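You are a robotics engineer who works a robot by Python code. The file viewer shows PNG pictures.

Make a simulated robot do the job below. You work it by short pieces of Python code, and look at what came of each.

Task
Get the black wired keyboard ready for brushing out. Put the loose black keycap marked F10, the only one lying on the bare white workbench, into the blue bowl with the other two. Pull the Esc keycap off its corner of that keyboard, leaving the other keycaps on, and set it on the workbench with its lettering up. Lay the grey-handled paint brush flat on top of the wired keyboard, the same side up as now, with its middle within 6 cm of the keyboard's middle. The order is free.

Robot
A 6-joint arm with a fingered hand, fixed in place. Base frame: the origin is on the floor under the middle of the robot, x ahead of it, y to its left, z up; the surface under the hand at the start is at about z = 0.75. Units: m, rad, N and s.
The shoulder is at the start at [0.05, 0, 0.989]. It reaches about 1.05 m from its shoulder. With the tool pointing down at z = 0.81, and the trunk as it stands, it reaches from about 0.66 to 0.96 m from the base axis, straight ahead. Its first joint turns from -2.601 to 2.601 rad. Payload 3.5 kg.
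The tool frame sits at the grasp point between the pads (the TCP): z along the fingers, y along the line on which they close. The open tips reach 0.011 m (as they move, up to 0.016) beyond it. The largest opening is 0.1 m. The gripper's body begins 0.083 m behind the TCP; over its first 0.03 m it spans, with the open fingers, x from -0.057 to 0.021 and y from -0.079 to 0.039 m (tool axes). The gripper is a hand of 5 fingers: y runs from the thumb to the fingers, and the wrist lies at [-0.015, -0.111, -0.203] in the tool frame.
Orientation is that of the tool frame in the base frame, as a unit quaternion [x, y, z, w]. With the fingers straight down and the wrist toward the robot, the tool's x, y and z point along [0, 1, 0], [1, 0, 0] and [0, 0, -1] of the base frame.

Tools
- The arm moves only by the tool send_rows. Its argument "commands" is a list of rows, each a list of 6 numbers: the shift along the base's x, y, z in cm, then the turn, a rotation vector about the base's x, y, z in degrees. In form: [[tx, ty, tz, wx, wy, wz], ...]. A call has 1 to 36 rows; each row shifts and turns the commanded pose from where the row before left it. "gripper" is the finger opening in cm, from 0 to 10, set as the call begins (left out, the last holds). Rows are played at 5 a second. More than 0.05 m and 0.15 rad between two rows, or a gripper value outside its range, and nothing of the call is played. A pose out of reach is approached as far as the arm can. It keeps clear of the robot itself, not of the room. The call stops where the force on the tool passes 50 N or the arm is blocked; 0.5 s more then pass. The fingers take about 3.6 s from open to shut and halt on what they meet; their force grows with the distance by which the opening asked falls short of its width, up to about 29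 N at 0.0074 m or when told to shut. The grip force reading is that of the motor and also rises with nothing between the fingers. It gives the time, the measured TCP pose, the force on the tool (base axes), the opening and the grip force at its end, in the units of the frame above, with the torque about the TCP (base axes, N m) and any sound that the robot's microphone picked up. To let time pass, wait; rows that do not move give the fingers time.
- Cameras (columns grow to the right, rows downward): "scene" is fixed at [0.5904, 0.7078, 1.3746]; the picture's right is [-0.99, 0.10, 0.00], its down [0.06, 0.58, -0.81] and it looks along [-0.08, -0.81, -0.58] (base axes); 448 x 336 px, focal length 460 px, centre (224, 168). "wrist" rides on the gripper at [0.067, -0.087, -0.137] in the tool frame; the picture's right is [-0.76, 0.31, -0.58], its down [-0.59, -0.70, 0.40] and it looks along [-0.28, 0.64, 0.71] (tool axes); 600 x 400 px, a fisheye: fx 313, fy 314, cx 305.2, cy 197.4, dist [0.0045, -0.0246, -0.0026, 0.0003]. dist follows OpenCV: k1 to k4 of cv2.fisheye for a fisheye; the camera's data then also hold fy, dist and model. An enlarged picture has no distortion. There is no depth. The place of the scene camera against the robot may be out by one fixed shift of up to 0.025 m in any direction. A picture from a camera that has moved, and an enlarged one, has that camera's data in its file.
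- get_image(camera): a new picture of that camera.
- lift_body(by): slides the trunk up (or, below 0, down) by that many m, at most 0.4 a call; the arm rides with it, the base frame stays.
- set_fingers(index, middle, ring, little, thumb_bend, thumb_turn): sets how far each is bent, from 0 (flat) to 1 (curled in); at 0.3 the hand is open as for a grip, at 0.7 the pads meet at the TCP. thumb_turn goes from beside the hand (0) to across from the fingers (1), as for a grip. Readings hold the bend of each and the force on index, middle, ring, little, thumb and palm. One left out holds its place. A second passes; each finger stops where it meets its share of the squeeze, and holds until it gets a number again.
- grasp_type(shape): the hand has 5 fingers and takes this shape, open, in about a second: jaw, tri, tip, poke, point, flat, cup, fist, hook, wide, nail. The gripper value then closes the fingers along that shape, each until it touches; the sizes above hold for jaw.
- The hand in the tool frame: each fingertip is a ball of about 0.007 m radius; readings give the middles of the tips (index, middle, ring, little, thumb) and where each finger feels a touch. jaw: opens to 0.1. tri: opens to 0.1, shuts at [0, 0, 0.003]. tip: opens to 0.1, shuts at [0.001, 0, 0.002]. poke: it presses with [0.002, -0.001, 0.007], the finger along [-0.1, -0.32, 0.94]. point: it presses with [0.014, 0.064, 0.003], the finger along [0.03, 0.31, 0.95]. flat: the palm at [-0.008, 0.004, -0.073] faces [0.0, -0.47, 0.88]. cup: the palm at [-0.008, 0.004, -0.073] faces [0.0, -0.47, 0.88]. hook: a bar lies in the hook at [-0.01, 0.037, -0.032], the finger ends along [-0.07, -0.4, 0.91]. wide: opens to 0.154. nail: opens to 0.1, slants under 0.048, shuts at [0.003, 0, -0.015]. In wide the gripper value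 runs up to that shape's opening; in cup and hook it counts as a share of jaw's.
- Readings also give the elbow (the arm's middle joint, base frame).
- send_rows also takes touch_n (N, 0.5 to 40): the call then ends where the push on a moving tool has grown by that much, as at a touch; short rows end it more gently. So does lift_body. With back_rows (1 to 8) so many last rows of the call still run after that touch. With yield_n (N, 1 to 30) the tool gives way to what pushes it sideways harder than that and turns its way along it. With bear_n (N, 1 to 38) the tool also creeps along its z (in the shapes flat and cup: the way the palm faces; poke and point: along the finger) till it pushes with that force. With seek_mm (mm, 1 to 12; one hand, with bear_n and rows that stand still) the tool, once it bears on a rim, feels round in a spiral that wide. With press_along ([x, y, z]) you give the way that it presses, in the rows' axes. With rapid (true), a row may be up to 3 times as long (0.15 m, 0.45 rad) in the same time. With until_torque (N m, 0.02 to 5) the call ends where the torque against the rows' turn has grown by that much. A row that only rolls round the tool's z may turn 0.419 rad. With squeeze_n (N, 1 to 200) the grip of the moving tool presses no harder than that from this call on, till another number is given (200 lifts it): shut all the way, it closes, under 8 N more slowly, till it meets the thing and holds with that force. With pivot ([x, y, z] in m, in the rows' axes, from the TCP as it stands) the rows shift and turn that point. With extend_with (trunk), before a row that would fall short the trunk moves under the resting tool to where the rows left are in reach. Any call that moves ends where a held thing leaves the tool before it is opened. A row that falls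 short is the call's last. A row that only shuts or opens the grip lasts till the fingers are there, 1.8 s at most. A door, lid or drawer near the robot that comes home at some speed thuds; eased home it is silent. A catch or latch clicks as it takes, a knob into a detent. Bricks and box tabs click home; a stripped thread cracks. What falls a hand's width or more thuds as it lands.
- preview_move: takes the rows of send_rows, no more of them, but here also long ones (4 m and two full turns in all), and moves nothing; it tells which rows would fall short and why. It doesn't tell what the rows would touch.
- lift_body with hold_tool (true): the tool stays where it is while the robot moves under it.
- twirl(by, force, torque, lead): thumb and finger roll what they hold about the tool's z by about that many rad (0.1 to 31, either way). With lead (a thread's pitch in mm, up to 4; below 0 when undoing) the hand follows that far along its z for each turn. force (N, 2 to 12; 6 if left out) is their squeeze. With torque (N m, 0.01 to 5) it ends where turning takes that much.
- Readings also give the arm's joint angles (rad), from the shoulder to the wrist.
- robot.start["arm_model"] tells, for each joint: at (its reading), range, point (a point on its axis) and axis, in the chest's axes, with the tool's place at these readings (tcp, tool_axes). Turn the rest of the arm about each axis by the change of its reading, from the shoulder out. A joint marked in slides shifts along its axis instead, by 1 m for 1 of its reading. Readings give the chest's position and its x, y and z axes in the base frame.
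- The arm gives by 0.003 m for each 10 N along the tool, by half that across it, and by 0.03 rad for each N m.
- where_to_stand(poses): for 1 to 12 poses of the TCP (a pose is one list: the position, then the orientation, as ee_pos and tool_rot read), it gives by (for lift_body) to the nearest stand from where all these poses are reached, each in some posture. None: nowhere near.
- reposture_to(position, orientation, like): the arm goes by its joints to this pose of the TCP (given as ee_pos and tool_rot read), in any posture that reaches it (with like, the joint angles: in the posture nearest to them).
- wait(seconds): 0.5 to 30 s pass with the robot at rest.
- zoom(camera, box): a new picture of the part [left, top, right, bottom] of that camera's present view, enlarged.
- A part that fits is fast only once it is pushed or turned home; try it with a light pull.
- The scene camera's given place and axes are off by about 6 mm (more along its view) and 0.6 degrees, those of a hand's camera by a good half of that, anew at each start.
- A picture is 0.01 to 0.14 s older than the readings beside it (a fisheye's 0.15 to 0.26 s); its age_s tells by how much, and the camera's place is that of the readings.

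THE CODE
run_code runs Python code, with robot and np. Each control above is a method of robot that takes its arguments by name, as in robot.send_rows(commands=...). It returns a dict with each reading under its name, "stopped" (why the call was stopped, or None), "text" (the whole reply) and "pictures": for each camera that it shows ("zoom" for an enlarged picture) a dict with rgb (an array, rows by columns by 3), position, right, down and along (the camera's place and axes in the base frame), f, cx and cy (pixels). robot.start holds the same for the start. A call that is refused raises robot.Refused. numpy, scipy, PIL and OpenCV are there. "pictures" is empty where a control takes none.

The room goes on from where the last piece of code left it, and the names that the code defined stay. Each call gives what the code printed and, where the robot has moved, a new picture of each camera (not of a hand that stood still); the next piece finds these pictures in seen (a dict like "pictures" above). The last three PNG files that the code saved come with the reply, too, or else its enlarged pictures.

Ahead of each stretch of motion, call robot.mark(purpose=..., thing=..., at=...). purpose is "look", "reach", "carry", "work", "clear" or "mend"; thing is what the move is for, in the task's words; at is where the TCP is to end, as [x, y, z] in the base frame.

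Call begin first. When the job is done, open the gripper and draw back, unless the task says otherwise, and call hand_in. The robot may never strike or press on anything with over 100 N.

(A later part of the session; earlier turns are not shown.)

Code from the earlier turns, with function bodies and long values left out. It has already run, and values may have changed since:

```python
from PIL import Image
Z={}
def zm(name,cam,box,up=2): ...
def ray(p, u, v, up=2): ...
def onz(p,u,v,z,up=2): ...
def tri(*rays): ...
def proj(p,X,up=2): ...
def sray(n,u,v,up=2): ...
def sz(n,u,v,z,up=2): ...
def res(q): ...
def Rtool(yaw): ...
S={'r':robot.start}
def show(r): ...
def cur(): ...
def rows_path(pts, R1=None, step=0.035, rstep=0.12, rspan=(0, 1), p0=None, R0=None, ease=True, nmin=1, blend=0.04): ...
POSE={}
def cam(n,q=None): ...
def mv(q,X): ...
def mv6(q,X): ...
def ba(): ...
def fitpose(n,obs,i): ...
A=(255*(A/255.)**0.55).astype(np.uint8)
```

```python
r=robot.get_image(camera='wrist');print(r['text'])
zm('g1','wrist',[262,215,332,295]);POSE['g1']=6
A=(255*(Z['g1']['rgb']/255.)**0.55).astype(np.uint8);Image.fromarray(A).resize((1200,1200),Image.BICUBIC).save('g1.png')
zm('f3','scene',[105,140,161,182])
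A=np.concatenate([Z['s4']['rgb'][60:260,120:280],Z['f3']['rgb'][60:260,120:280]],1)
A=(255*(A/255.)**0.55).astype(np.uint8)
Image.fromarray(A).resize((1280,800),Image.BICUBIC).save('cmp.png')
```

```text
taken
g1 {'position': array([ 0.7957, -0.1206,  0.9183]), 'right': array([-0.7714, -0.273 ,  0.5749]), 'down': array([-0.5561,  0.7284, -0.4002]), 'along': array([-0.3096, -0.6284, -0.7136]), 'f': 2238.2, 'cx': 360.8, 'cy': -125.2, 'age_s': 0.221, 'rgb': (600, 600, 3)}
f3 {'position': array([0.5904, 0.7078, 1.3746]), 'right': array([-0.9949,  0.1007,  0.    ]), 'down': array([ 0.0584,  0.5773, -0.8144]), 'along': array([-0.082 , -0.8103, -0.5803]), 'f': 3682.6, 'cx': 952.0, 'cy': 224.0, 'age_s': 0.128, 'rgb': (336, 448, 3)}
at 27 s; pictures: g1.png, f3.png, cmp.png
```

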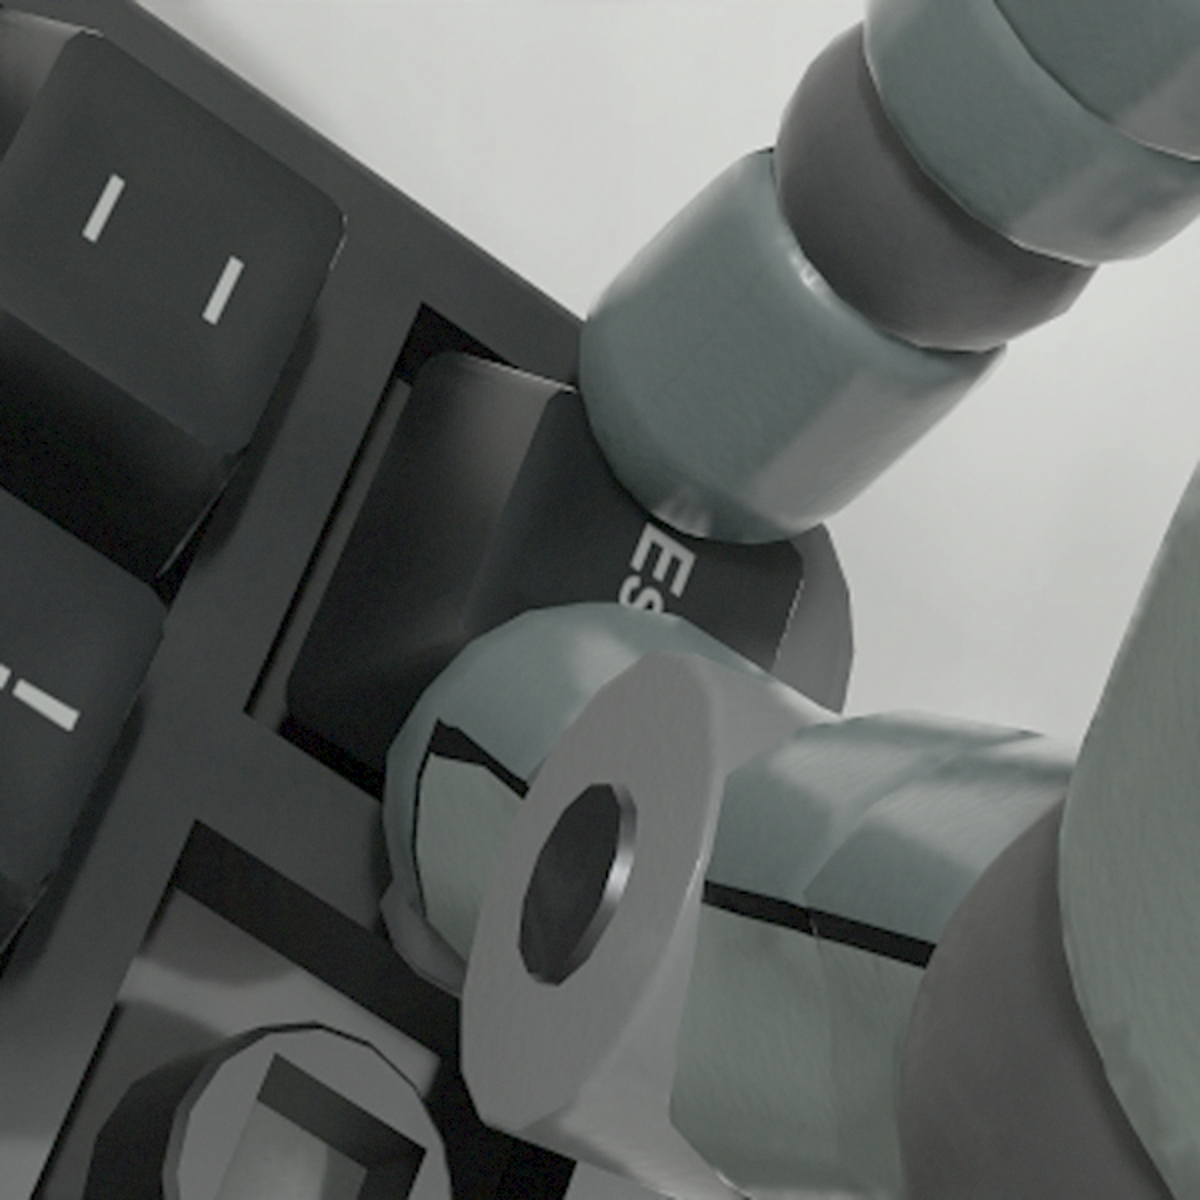

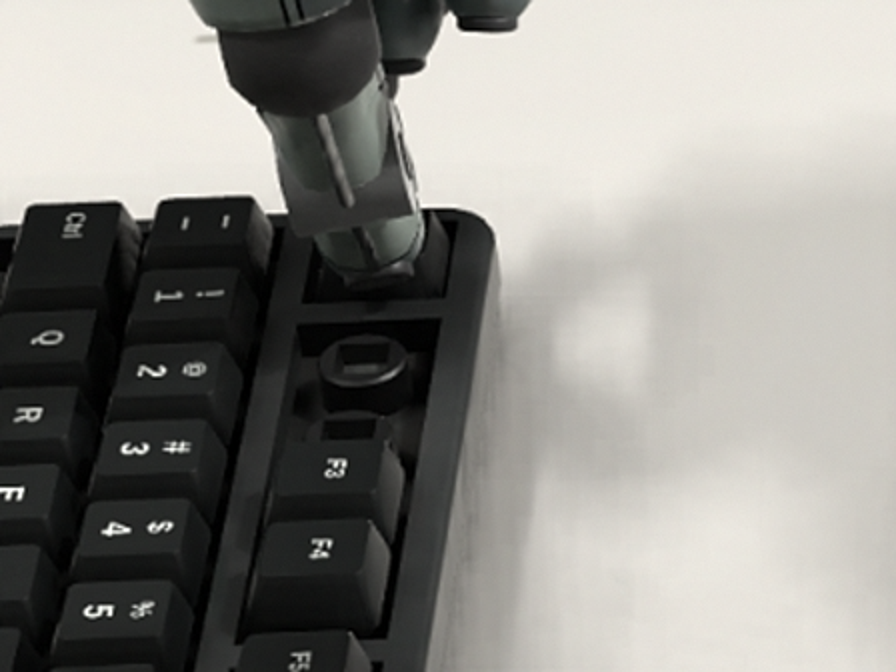

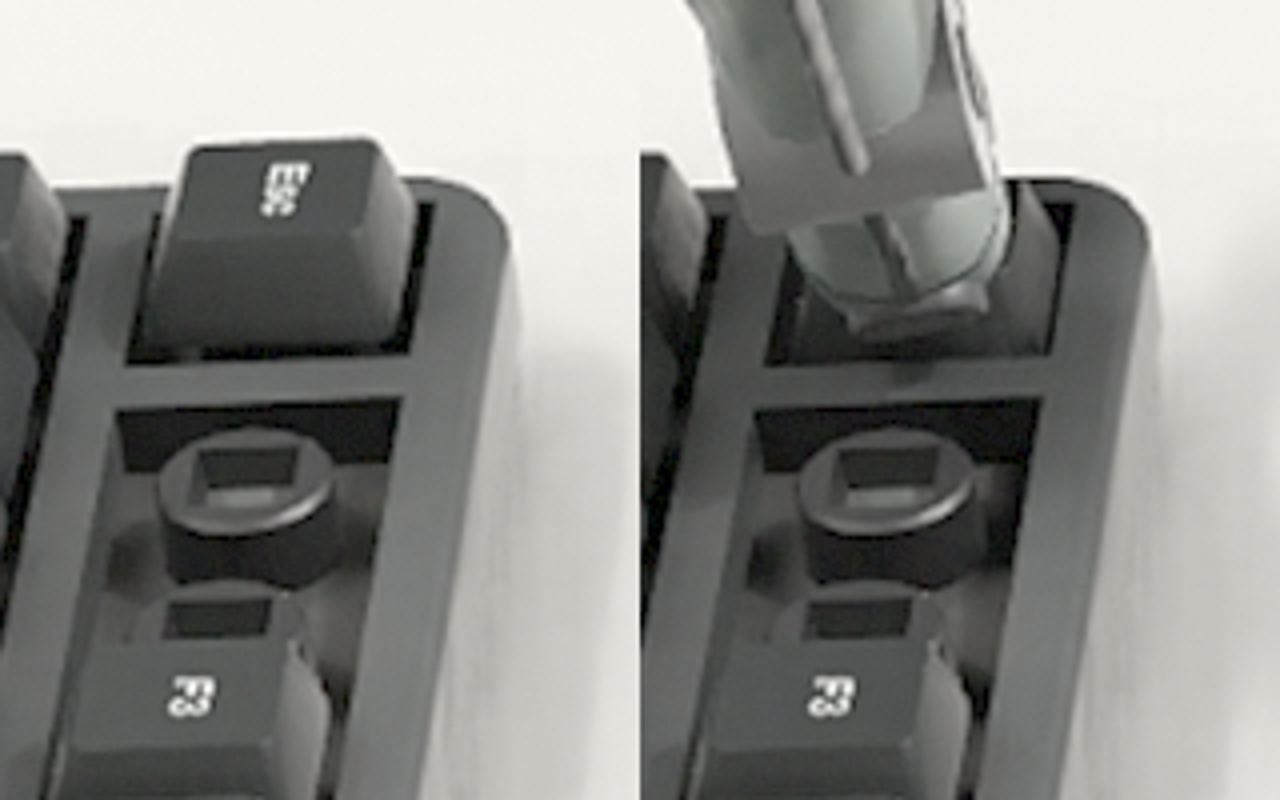

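```python
robot.mark(purpose='mend',thing='Esc keycap',at=[0.724,-0.2058,0.799])
show(robot.send_rows(commands=[[0,0,0.6,0,0,0],[-0.05,-0.03,0.8,0,0,0],[-0.05,-0.03,0.5,0,0,0]]))
show(robot.grasp_type(shape='nail'))
show(robot.send_rows(commands=[[0]*6],gripper=2.4))
zm('h1','wrist',[250,195,360,315]);POSE['h1']=6
zm('h2','scene',[100,125,160,170])
```

```text
stopped stopped in row 2: the held thing left the tool; the commanded pose is now the measured one
time_s 27.6
ee_pos [0.7247, -0.2047, 0.7888]
tool_rot [1.0, -0.022, 0.001, -0.001]
wrist_force [0.1, -0.1, 0.2]
ft_torque [-0.03, -0.04, 0.0]
finger_gap 0.0004
gripper_force 12.1
bend [0.71, 0.97, 0.99, 1.0, 0.71, 1.0]
finger forces [0.0, 0.0, 0.0, 0.0, 0.1, 0.1]
fingertips [[0.0026, 0.0034, 0.0007], [-0.0086, -0.0137, -0.0421], [-0.0228, -0.0188, -0.0498], [-0.031, -0.0173, -0.0584], [0.0018, -0.0048, 0.0024]]
joint angles [0.141, 1.576, 0.0, 0.19, -0.642, -1.515, 1.492]
joints allow a turn about the tool's z of [0.873, -3.491]
stopped in row 2 the held thing left the tool; the commanded pose is now the measured one
stopped None
time_s 28.5
ee_pos [0.7248, -0.2047, 0.7888]
tool_rot [1.0, -0.022, 0.001, 0.0]
wrist_force [-0.4, 0.0, -0.9]
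ft_torque [-0.01, 0.02, 0.0]
finger_gap 0.0962
gripper_force 0.2
bend [0.33, 0.92, 0.96, 0.98, 0.3, 1.0]
finger forces [0.1, 0.1, 0.1, 0.1, 0.0, 0.0]
fingertips [[0.0001, 0.0519, 0.0006], [-0.0093, -0.0118, -0.0332], [-0.023, -0.0183, -0.0441], [-0.0324, -0.017, -0.0516], [-0.0002, -0.0565, 0.0046]]
joint angles [0.141, 1.576, 0.0, 0.19, -0.642, -1.515, 1.492]
stopped None
time_s 30.8
ee_pos [0.7249, -0.2047, 0.7888]
tool_rot [1.0, -0.022, 0.001, 0.0]
wrist_force [0.1, -0.8, -0.1]
ft_torque [-0.02, 0.02, 0.02]
finger_gap 0.0243
gripper_force 0.0
bend [0.72, 0.91, 0.94, 0.96, 0.48, 1.0]
finger forces [0.1, 0.0, 0.0, 0.0, 0.1, 0.0]
fingertips [[0.0029, 0.0196, -0.0141], [-0.0078, -0.0126, -0.0334], [-0.0228, -0.017, -0.0409], [-0.0332, -0.0161, -0.0485], [0.0025, -0.02, -0.0162]]
joint angles [0.141, 1.576, 0.0, 0.19, -0.642, -1.515, 1.492]
mean force [0.09, -0.1, 0.04]
joints allow a turn about the tool's z of [0.873, -3.491]
h1 {'position': array([ 0.7936, -0.122 ,  0.9258]), 'right': array([-0.7709, -0.274 ,  0.5751]), 'down': array([-0.557 ,  0.7279, -0.3998]), 'along': array([-0.309 , -0.6285, -0.7138]), 'f': 1480.7, 'cx': 300.8, 'cy': 11.1, 'age_s': 0.214, 'rgb': (600, 600, 3)}
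h2 {'position': array([0.5904, 0.7078, 1.3746]), 'right': array([-0.9949,  0.1007,  0.    ]), 'down': array([ 0.0584,  0.5773, -0.8144]), 'along': array([-0.082 , -0.8103, -0.5803]), 'f': 3437.1, 'cx': 925.9, 'cy': 321.1, 'age_s': 0.121, 'rgb': (336, 448, 3)}
at 31 s; pictures: scene, wrist, h1.png, h2.png
```

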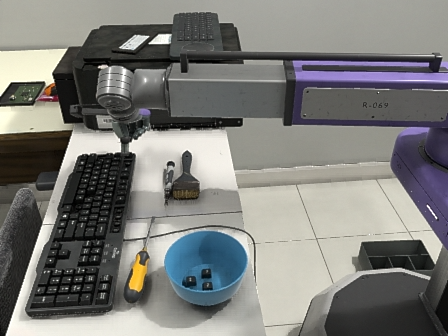

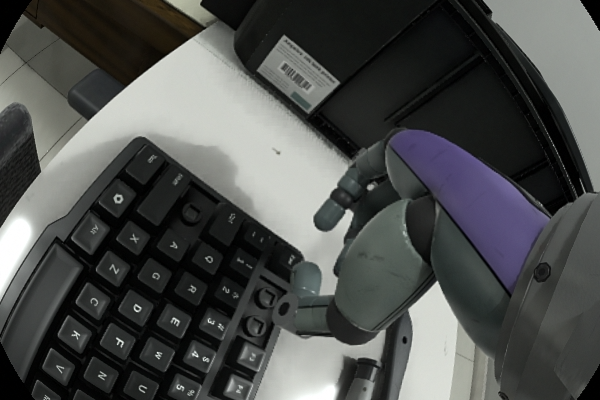

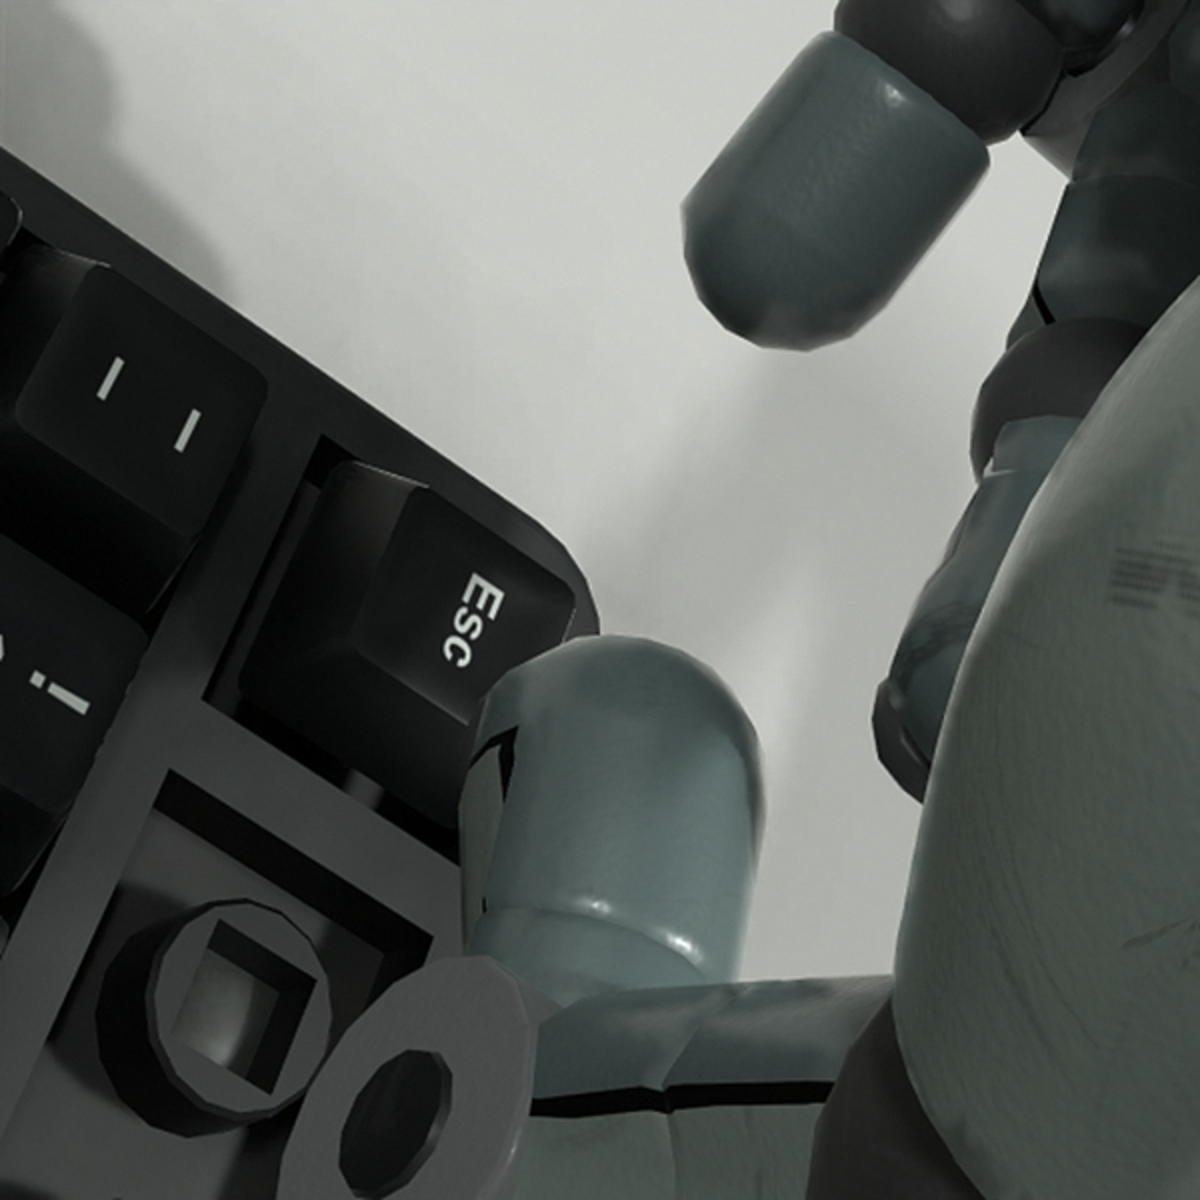

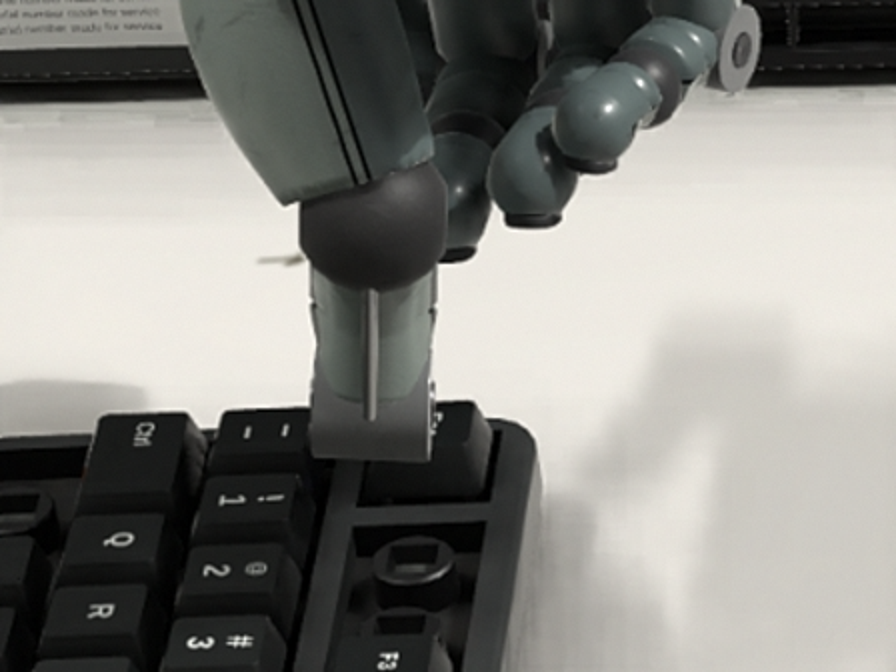

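```python
zm('h3','wrist',[235,140,435,360]);POSE['h3']=6
A=(255*(Z['h3']['rgb']/255.)**0.6).astype(np.uint8);Image.fromarray(A).resize((1200,1200),Image.BICUBIC).save('h3.png')
e=fitpose('h1',{'Esc':(472,620),'E2':(580,603),'E3':(422,482),'E4':(345,640),'wellD':(202,698),'wellB':(433,937)},6)
c=cam('h1');p,R=cur()
TC=np.array([-0.0024+0.0016,0.0334-0.0004,0.1721+0.0066])
tcp=c['position']+np.c_[Z['h1']['right'],Z['h1']['down'],Z['h1']['along']]@TC;print('tcp',tcp)
def tool_on(n,u,v,x):
    o,d=ray(cam(n),u,v);o=R.inv().apply(o-tcp);d=R.inv().apply(d);return o+d*(x-o[0])/d[0]
ft=np.array(S['r']['fingertips'])
for t in ft: print(proj(c,tcp+R.apply(t)))
print('thumb tip',tool_on('h1',615,782,0.0025))
print('index tip',tool_on('h1',795,240,0.0029))
print('hub',tool_on('h1',395,1125,0.013))
print('index dip',tool_on('h1',948,35,0.004))
print('mid dip',tool_on('h1',1090,430,-0.009))
print(tri(ray(cam('h2'),310,412),ray(cam('h1'),395,1125)))
```

```text
h3 {'position': array([ 0.7936, -0.122 ,  0.9258]), 'right': array([-0.7709, -0.274 ,  0.5751]), 'down': array([-0.557 ,  0.7279, -0.3998]), 'along': array([-0.309 , -0.6285, -0.7138]), 'f': 741.6, 'cx': 211.4, 'cy': 145.6, 'age_s': 0.214, 'rgb': (600, 600, 3)}
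[-0.0001 -0.0007 -0.0021 -0.      0.0001  0.0028] [ 0.4985  0.6846 -0.5839 -4.5212 -0.8169  0.2149  1.0588  2.6339  0.5071
  1.3749 -0.7638 -0.632  -0.0435 -0.3329 -1.0642 -0.0199  0.0724  1.3909]
tcp [ 0.7236 -0.2059  0.7861]
[782.226  226.6969]
[1007.3759  689.7912]
[1311.582  889.694]
[1580.576  951.545]
[609.7542 786.6061]
thumb tip [ 0.0025 -0.0198 -0.0165]
index tip [ 0.0029  0.0175 -0.0162]
hub [ 0.013  -0.0457 -0.0276]
index dip [ 0.004   0.0275 -0.0279]
mid dip [-0.009   0.0049 -0.0331]
(array([ 0.7349, -0.1636,  0.8053]), [array([-0.0005, -0.0003,  0.0004]), array([ 0.0005,  0.0003, -0.0004])])
at 31 s; pictures: h3.png
```

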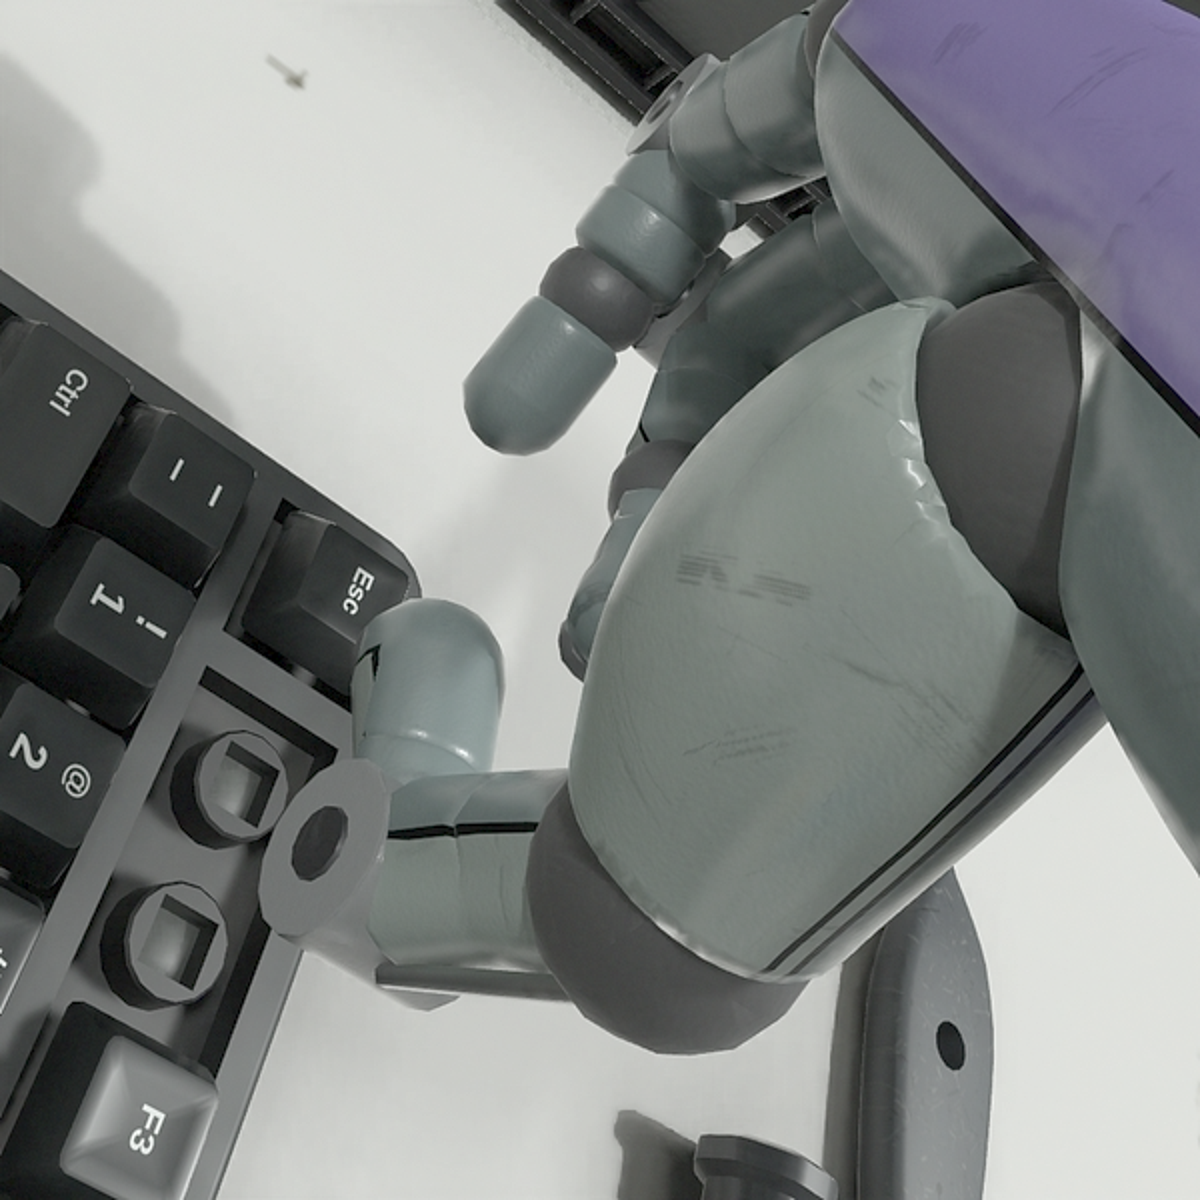

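```python
robot.mark(purpose='reach',thing='Esc keycap',at=[0.7238,-0.2045,0.762])
show(robot.send_rows(commands=[[-0.05,0.01,-0.3,0,0,0],[-0.05,0.01,-0.5,0,0,0],[0,0,-0.5,0,0,0],[0,0,-0.5,0,0,0],[0,0,-0.3,0,0,0],[0,0,-0.15,0,0,0]],gripper=1.9))
def look(i=7):
    zm('g1','wrist',[262,205,352,305]);POSE['g1']=i
    A=(255*(Z['g1']['rgb']/255.)**0.55).astype(np.uint8);Image.fromarray(A).resize((1200,1200),Image.BICUBIC).save('g1.png')
    r=robot.zoom(camera='scene',box=[105,140,161,182]);Z['f3']=r['pictures']['zoom']
    A=np.concatenate([Z['s4']['rgb'][60:260,120:280],Z['f3']['rgb'][60:260,120:280]],1)
    A=(255*(A/255.)**0.55).astype(np.uint8)
    Image.fromarray(A).resize((1280,800),Image.BICUBIC).save('cmp.png')
look()
```

```text
stopped None
time_s 32.4
ee_pos [0.7247, -0.2033, 0.7663]
tool_rot [1.0, -0.022, 0.001, 0.0]
wrist_force [0.7, -0.1, 0.0]
ft_torque [-0.01, 0.01, -0.01]
finger_gap 0.0191
gripper_force 0.0
bend [0.73, 0.91, 0.94, 0.96, 0.48, 1.0]
finger forces [0.0, 0.0, 0.0, 0.0, 0.1, 0.1]
fingertips [[0.0032, 0.018, -0.0144], [-0.0088, -0.0119, -0.0318], [-0.0238, -0.0156, -0.0407], [-0.0332, -0.0161, -0.0486], [0.0027, -0.0181, -0.0155]]
joint angles [0.14, 1.543, 0.0, 0.19, -0.644, -1.489, 1.513]
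joints allow a turn about the tool's z of [0.873, -3.665]
g1 {'position': array([ 0.7951, -0.1218,  0.9022]), 'right': array([-0.7717, -0.2728,  0.5746]), 'down': array([-0.5557,  0.7286, -0.4003]), 'along': array([-0.3095, -0.6282, -0.7139]), 'f': 1788.2, 'cx': 289.0, 'cy': -43.3, 'age_s': 0.219, 'rgb': (600, 600, 3)}
at 32 s; pictures: scene, wrist, g1.png, cmp.png
```

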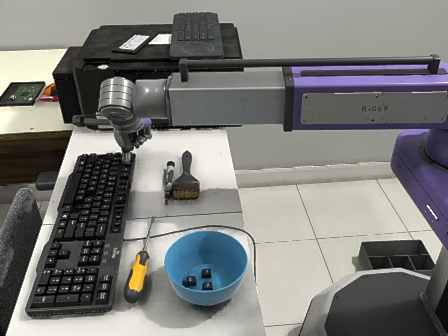

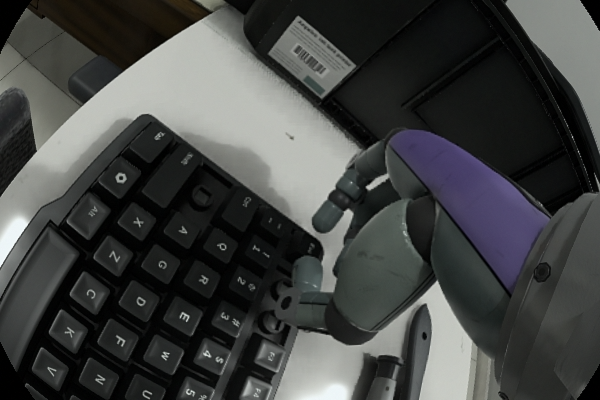

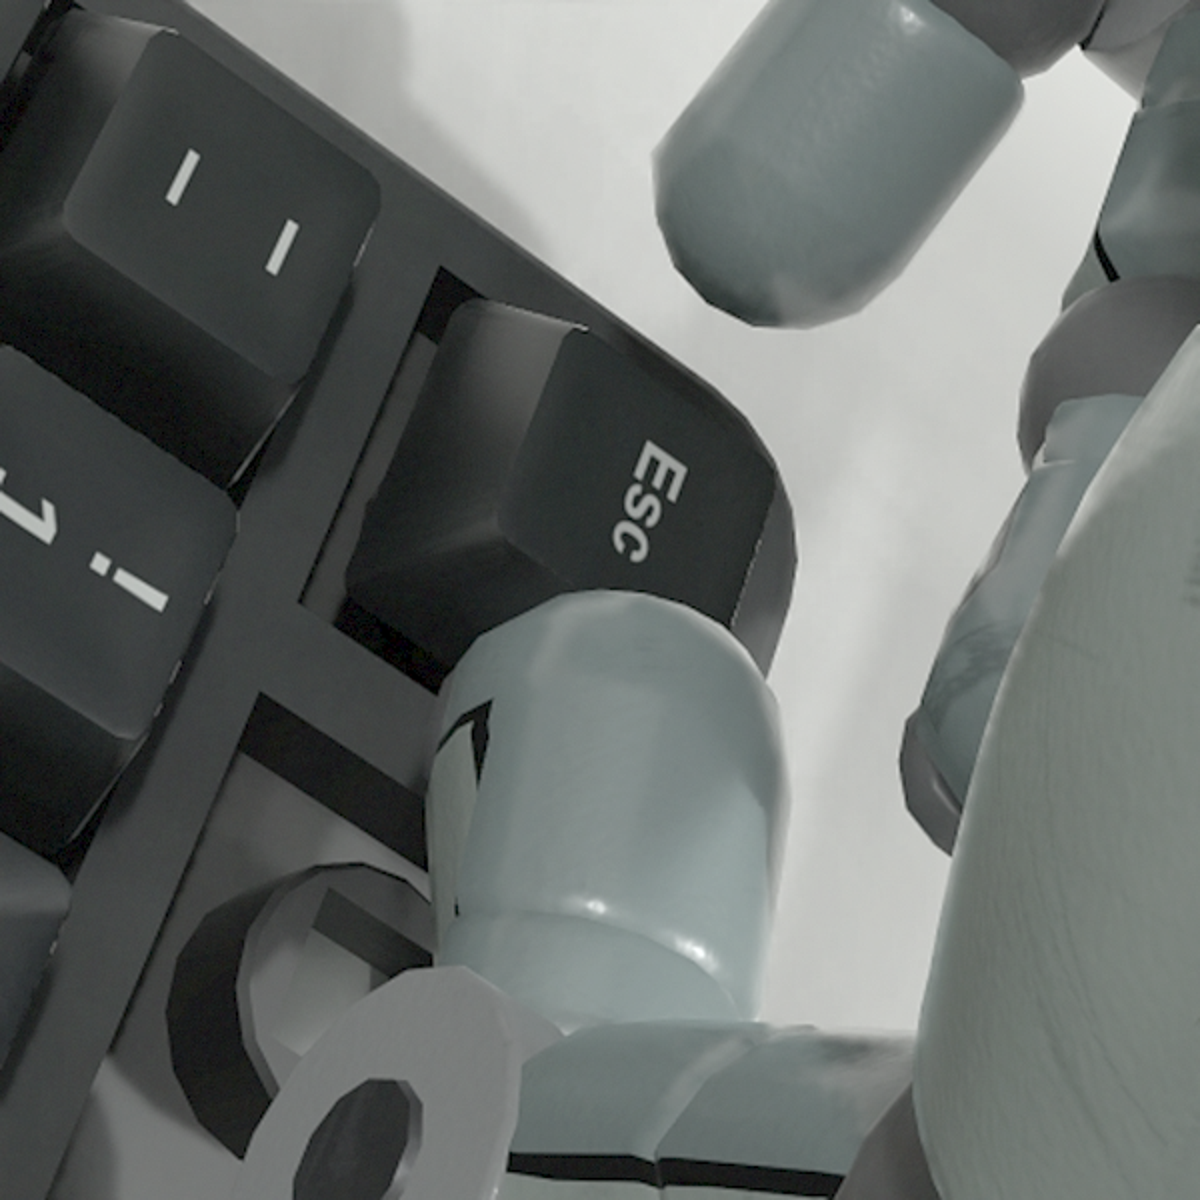

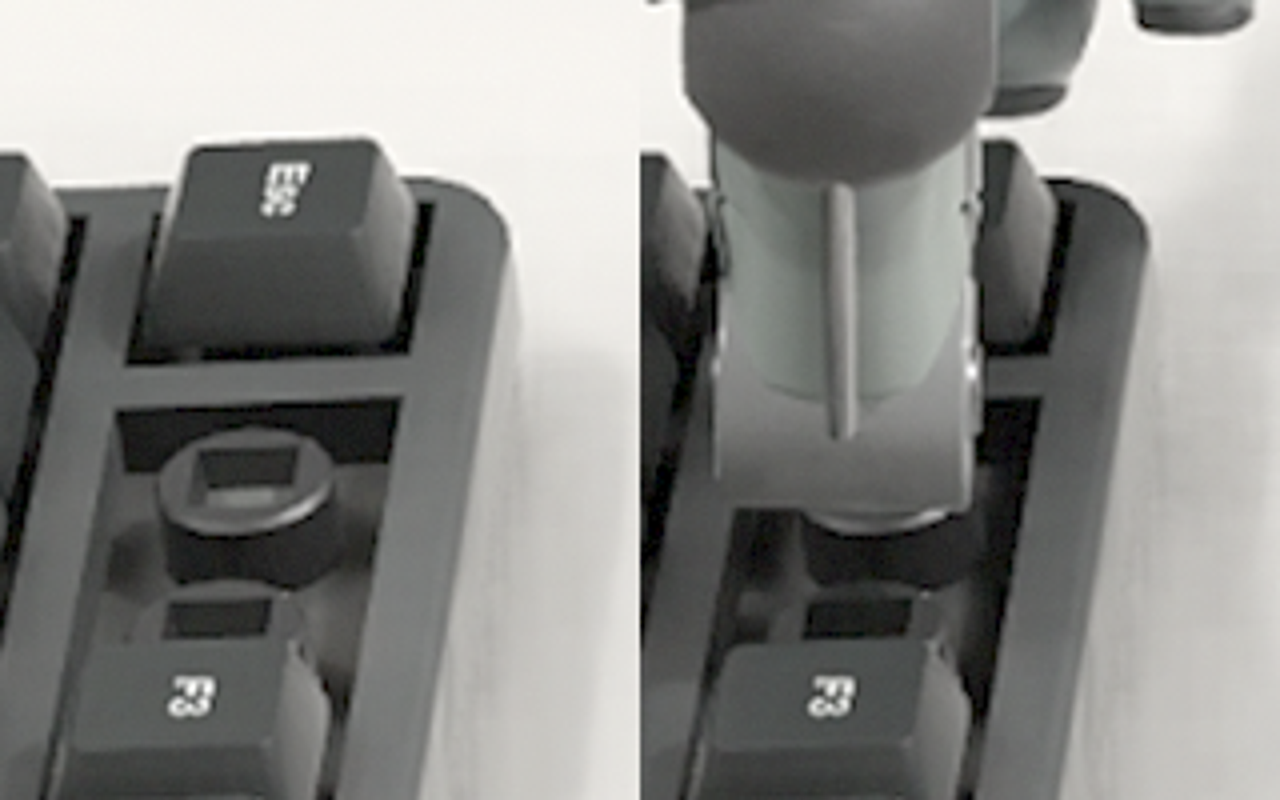

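```python
e=fitpose('g1',{'Esc':(648,502),'E2':(783,470),'E3':(578,320),'E4':(490,530),'wellD':(298,602)},7)
c=cam('g1');p,R=cur()
tcp=c['position']+np.c_[Z['g1']['right'],Z['g1']['down'],Z['g1']['along']]@TC;print('tcp',tcp)
ft=np.array(S['r']['fingertips'])
for t in ft[[0,4]]: print(proj(c,tcp+R.apply(t)),tcp+R.apply(t))
for z in [0.777,0.778,0.779,0.780]: print(z,'index',onz(c,788,192,z),'thumb',onz(c,608,768,z))
print('well far corner',onz(c,440,265,0.7653),'rim',onz(c,560,268,0.7645),onz(c,700,378,0.7645),'bar',onz(c,259,691,0.7653))
print('plunger near edge',onz(c,400,872,0.766),onz(c,329,886,0.766))
print('skirt',tri(ray(c,342,590),ray(cam('a6'),622,345),ray(cam('b3'),1003,265),ray(cam('s4'),312,292)))
```

```text
[-0.0027 -0.001  -0.0003  0.0005  0.0004  0.0007] [ 0.4072 -0.0781 -1.0944 -0.2929 -0.3058 -0.105   0.8802 -0.6993  0.0897
  1.1852 -1.3568 -0.4903 -0.1563  0.2505  0.1774  0.361 ]
tcp [ 0.7225 -0.2059  0.7643]
[784.4767 172.2792] [ 0.7249 -0.224   0.7787]
[587.5798 793.7059] [ 0.7259 -0.1879  0.7798]
0.777 index [ 0.7234 -0.2245  0.777 ] thumb [ 0.7238 -0.1911  0.777 ]
0.778 index [ 0.7239 -0.2237  0.778 ] thumb [ 0.7243 -0.1906  0.778 ]
0.779 index [ 0.7245 -0.2229  0.779 ] thumb [ 0.7249 -0.19    0.779 ]
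0.78 index [ 0.7251 -0.222   0.78  ] thumb [ 0.7254 -0.1894  0.78  ]
well far corner [ 0.7349 -0.2171  0.7653] rim [ 0.7281 -0.2218  0.7645] [ 0.7182 -0.2209  0.7645] bar [ 0.736  -0.1916  0.7653]
plunger near edge [ 0.7265 -0.1871  0.766 ] [ 0.7297 -0.1848  0.766 ]
skirt (array([ 0.7344, -0.1979,  0.7667]), [array([-0.    , -0.0003,  0.0002]), array([-0.    , -0.0001,  0.0001]), array([ 0.    ,  0.0005, -0.0005]), array([ 0.    , -0.0002,  0.0002])])
at 32 s; pictures: none, as the robot has not moved
```

```python
robot.mark(purpose='reach',thing='Esc keycap',at=[0.7238,-0.2045,0.7605])
show(robot.send_rows(commands=[[0,0,-0.25,-1.2,0,0],[0,0,-0.18,-1.0,0,0],[0,0,-0.08,0,0,0],[0,0,-0.05,0,0,0]],touch_n=2.5))
look()
```

```text
stopped None
time_s 33.4
ee_pos [0.7232, -0.2051, 0.7603]
tool_rot [1.0, -0.022, 0.003, 0.02]
wrist_force [-0.5, 0.0, 2.2]
ft_torque [-0.04, -0.03, 0.0]
finger_gap 0.0192
gripper_force 0.0
bend [0.73, 0.91, 0.94, 0.96, 0.48, 1.0]
finger forces [1.2, 0.0, 0.1, 0.0, 0.2, 0.0]
fingertips [[0.0031, 0.0159, -0.0144], [-0.0088, -0.0119, -0.0318], [-0.0238, -0.0156, -0.0407], [-0.0332, -0.0161, -0.0486], [0.0027, -0.0181, -0.0155]]
joint angles [0.127, 1.527, 0.0, 0.187, -0.686, -1.477, 1.539]
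touch [[0.0054, 0.0152, -0.0062], None, None, None, None]
joints allow a turn about the tool's z of [0.873, -3.665]
g1 {'position': array([ 0.7933, -0.1154,  0.8936]), 'right': array([-0.7733, -0.2499,  0.5827]), 'down': array([-0.5544,  0.7125, -0.4301]), 'along': array([-0.3077, -0.6556, -0.6895]), 'f': 1788.2, 'cx': 289.0, 'cy': -43.3, 'age_s': 0.222, 'rgb': (600, 600, 3)}
at 33 s; pictures: scene, wrist, g1.png, cmp.png
```

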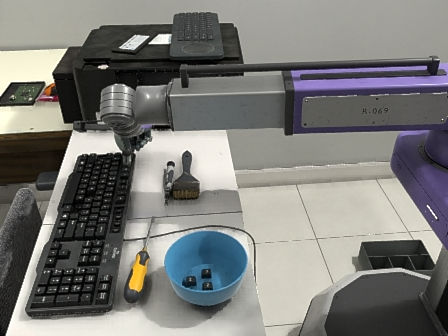

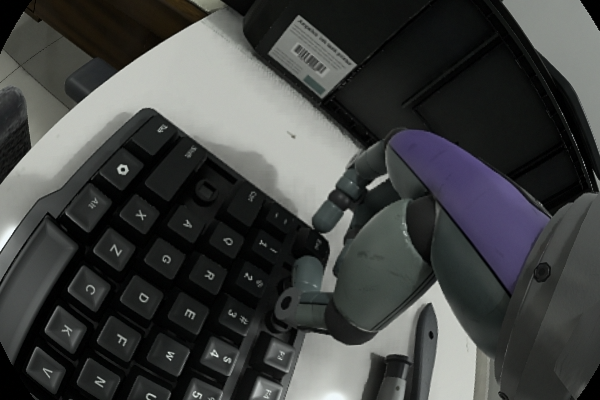

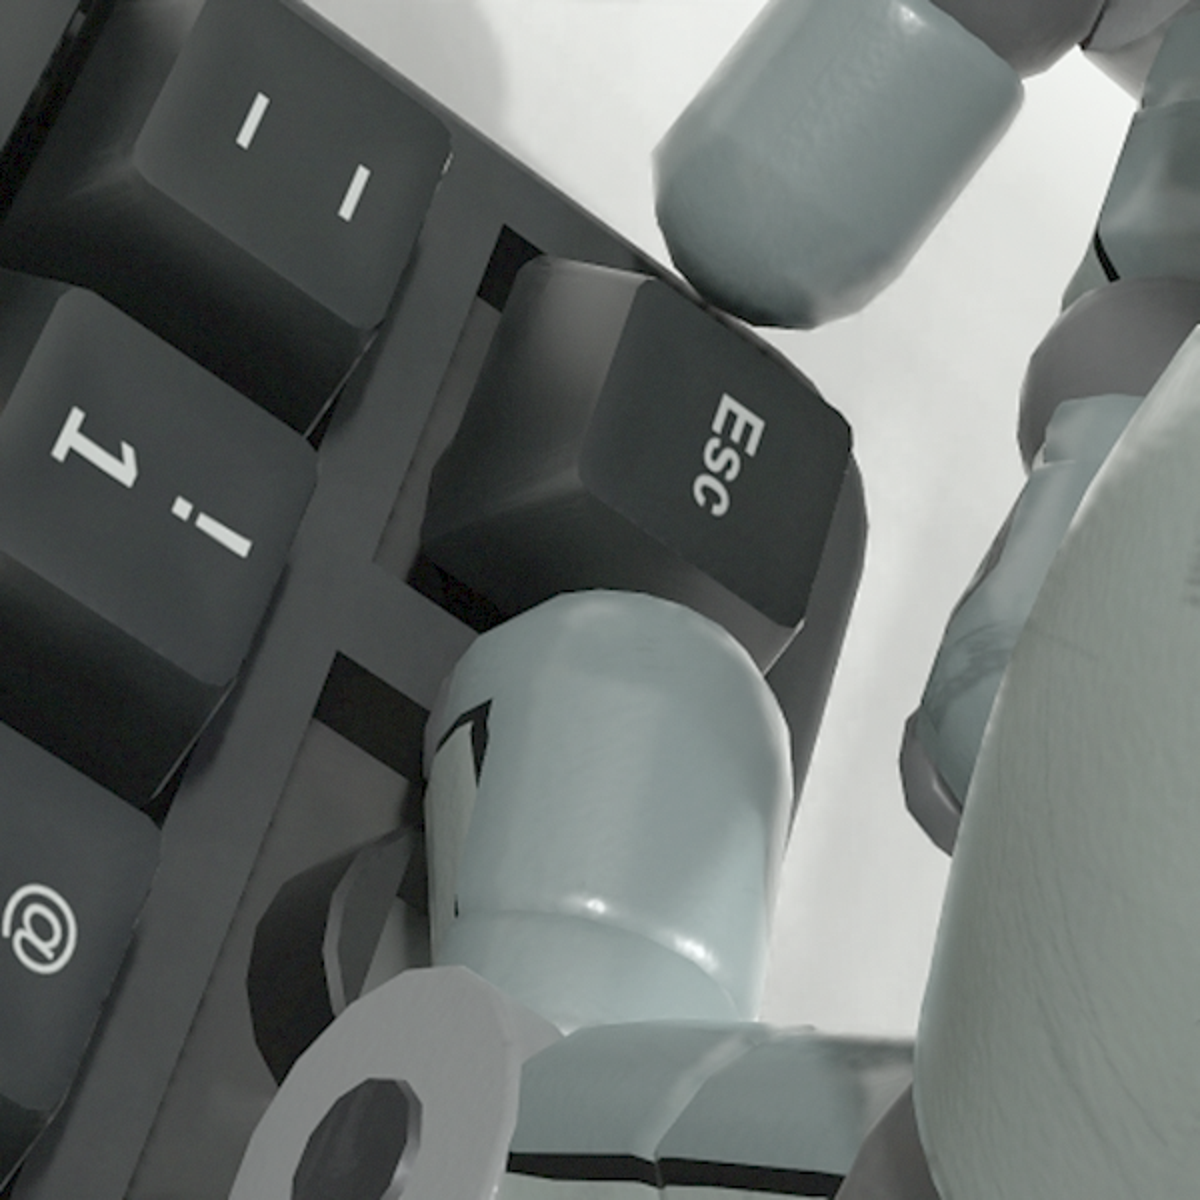

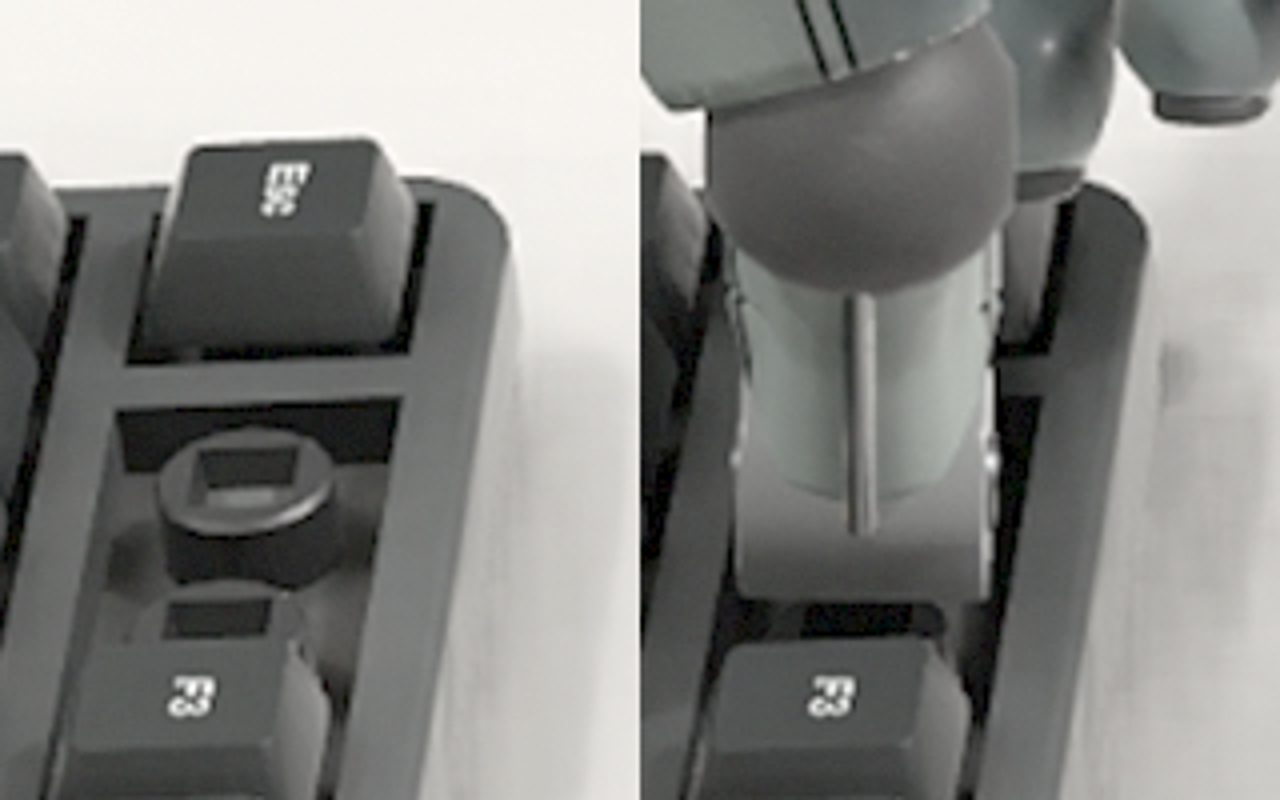

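```python
show(robot.send_rows(commands=[[0,0,-0.03,0,0,0]]+[[0]*6]*6,gripper=0,squeeze_n=7))
look()
```

```text
stopped None
time_s 35.6
ee_pos [0.723, -0.2046, 0.7605]
tool_rot [1.0, -0.023, 0.003, 0.019]
wrist_force [0.6, 0.4, 0.6]
ft_torque [0.07, -0.01, -0.05]
finger_gap 0.0097
gripper_force 7.0
bend [0.75, 1.0, 1.0, 1.0, 0.47, 1.0]
finger forces [6.7, 0.0, 0.0, 0.0, 6.7, 0.0]
fingertips [[0.0039, 0.0127, -0.0151], [-0.0085, -0.0164, -0.0479], [-0.0228, -0.0195, -0.0543], [-0.0326, -0.017, -0.0615], [0.0029, -0.0128, -0.0153]]
joint angles [0.127, 1.527, 0.0, 0.187, -0.682, -1.478, 1.538]
mean force [0.11, -0.29, 0.64]
touch [[0.0029, 0.0076, -0.0127], None, None, None, [-0.0008, -0.0073, -0.0065]]
joints allow a turn about the tool's z of [0.873, -3.665]
g1 {'position': array([ 0.7923, -0.1169,  0.8941]), 'right': array([-0.7726, -0.2515,  0.5829]), 'down': array([-0.5554,  0.7126, -0.4286]), 'along': array([-0.3076, -0.6549, -0.6903]), 'f': 1788.2, 'cx': 289.0, 'cy': -43.3, 'age_s': 0.196, 'rgb': (600, 600, 3)}
at 36 s; pictures: scene, wrist, g1.png, cmp.png
```

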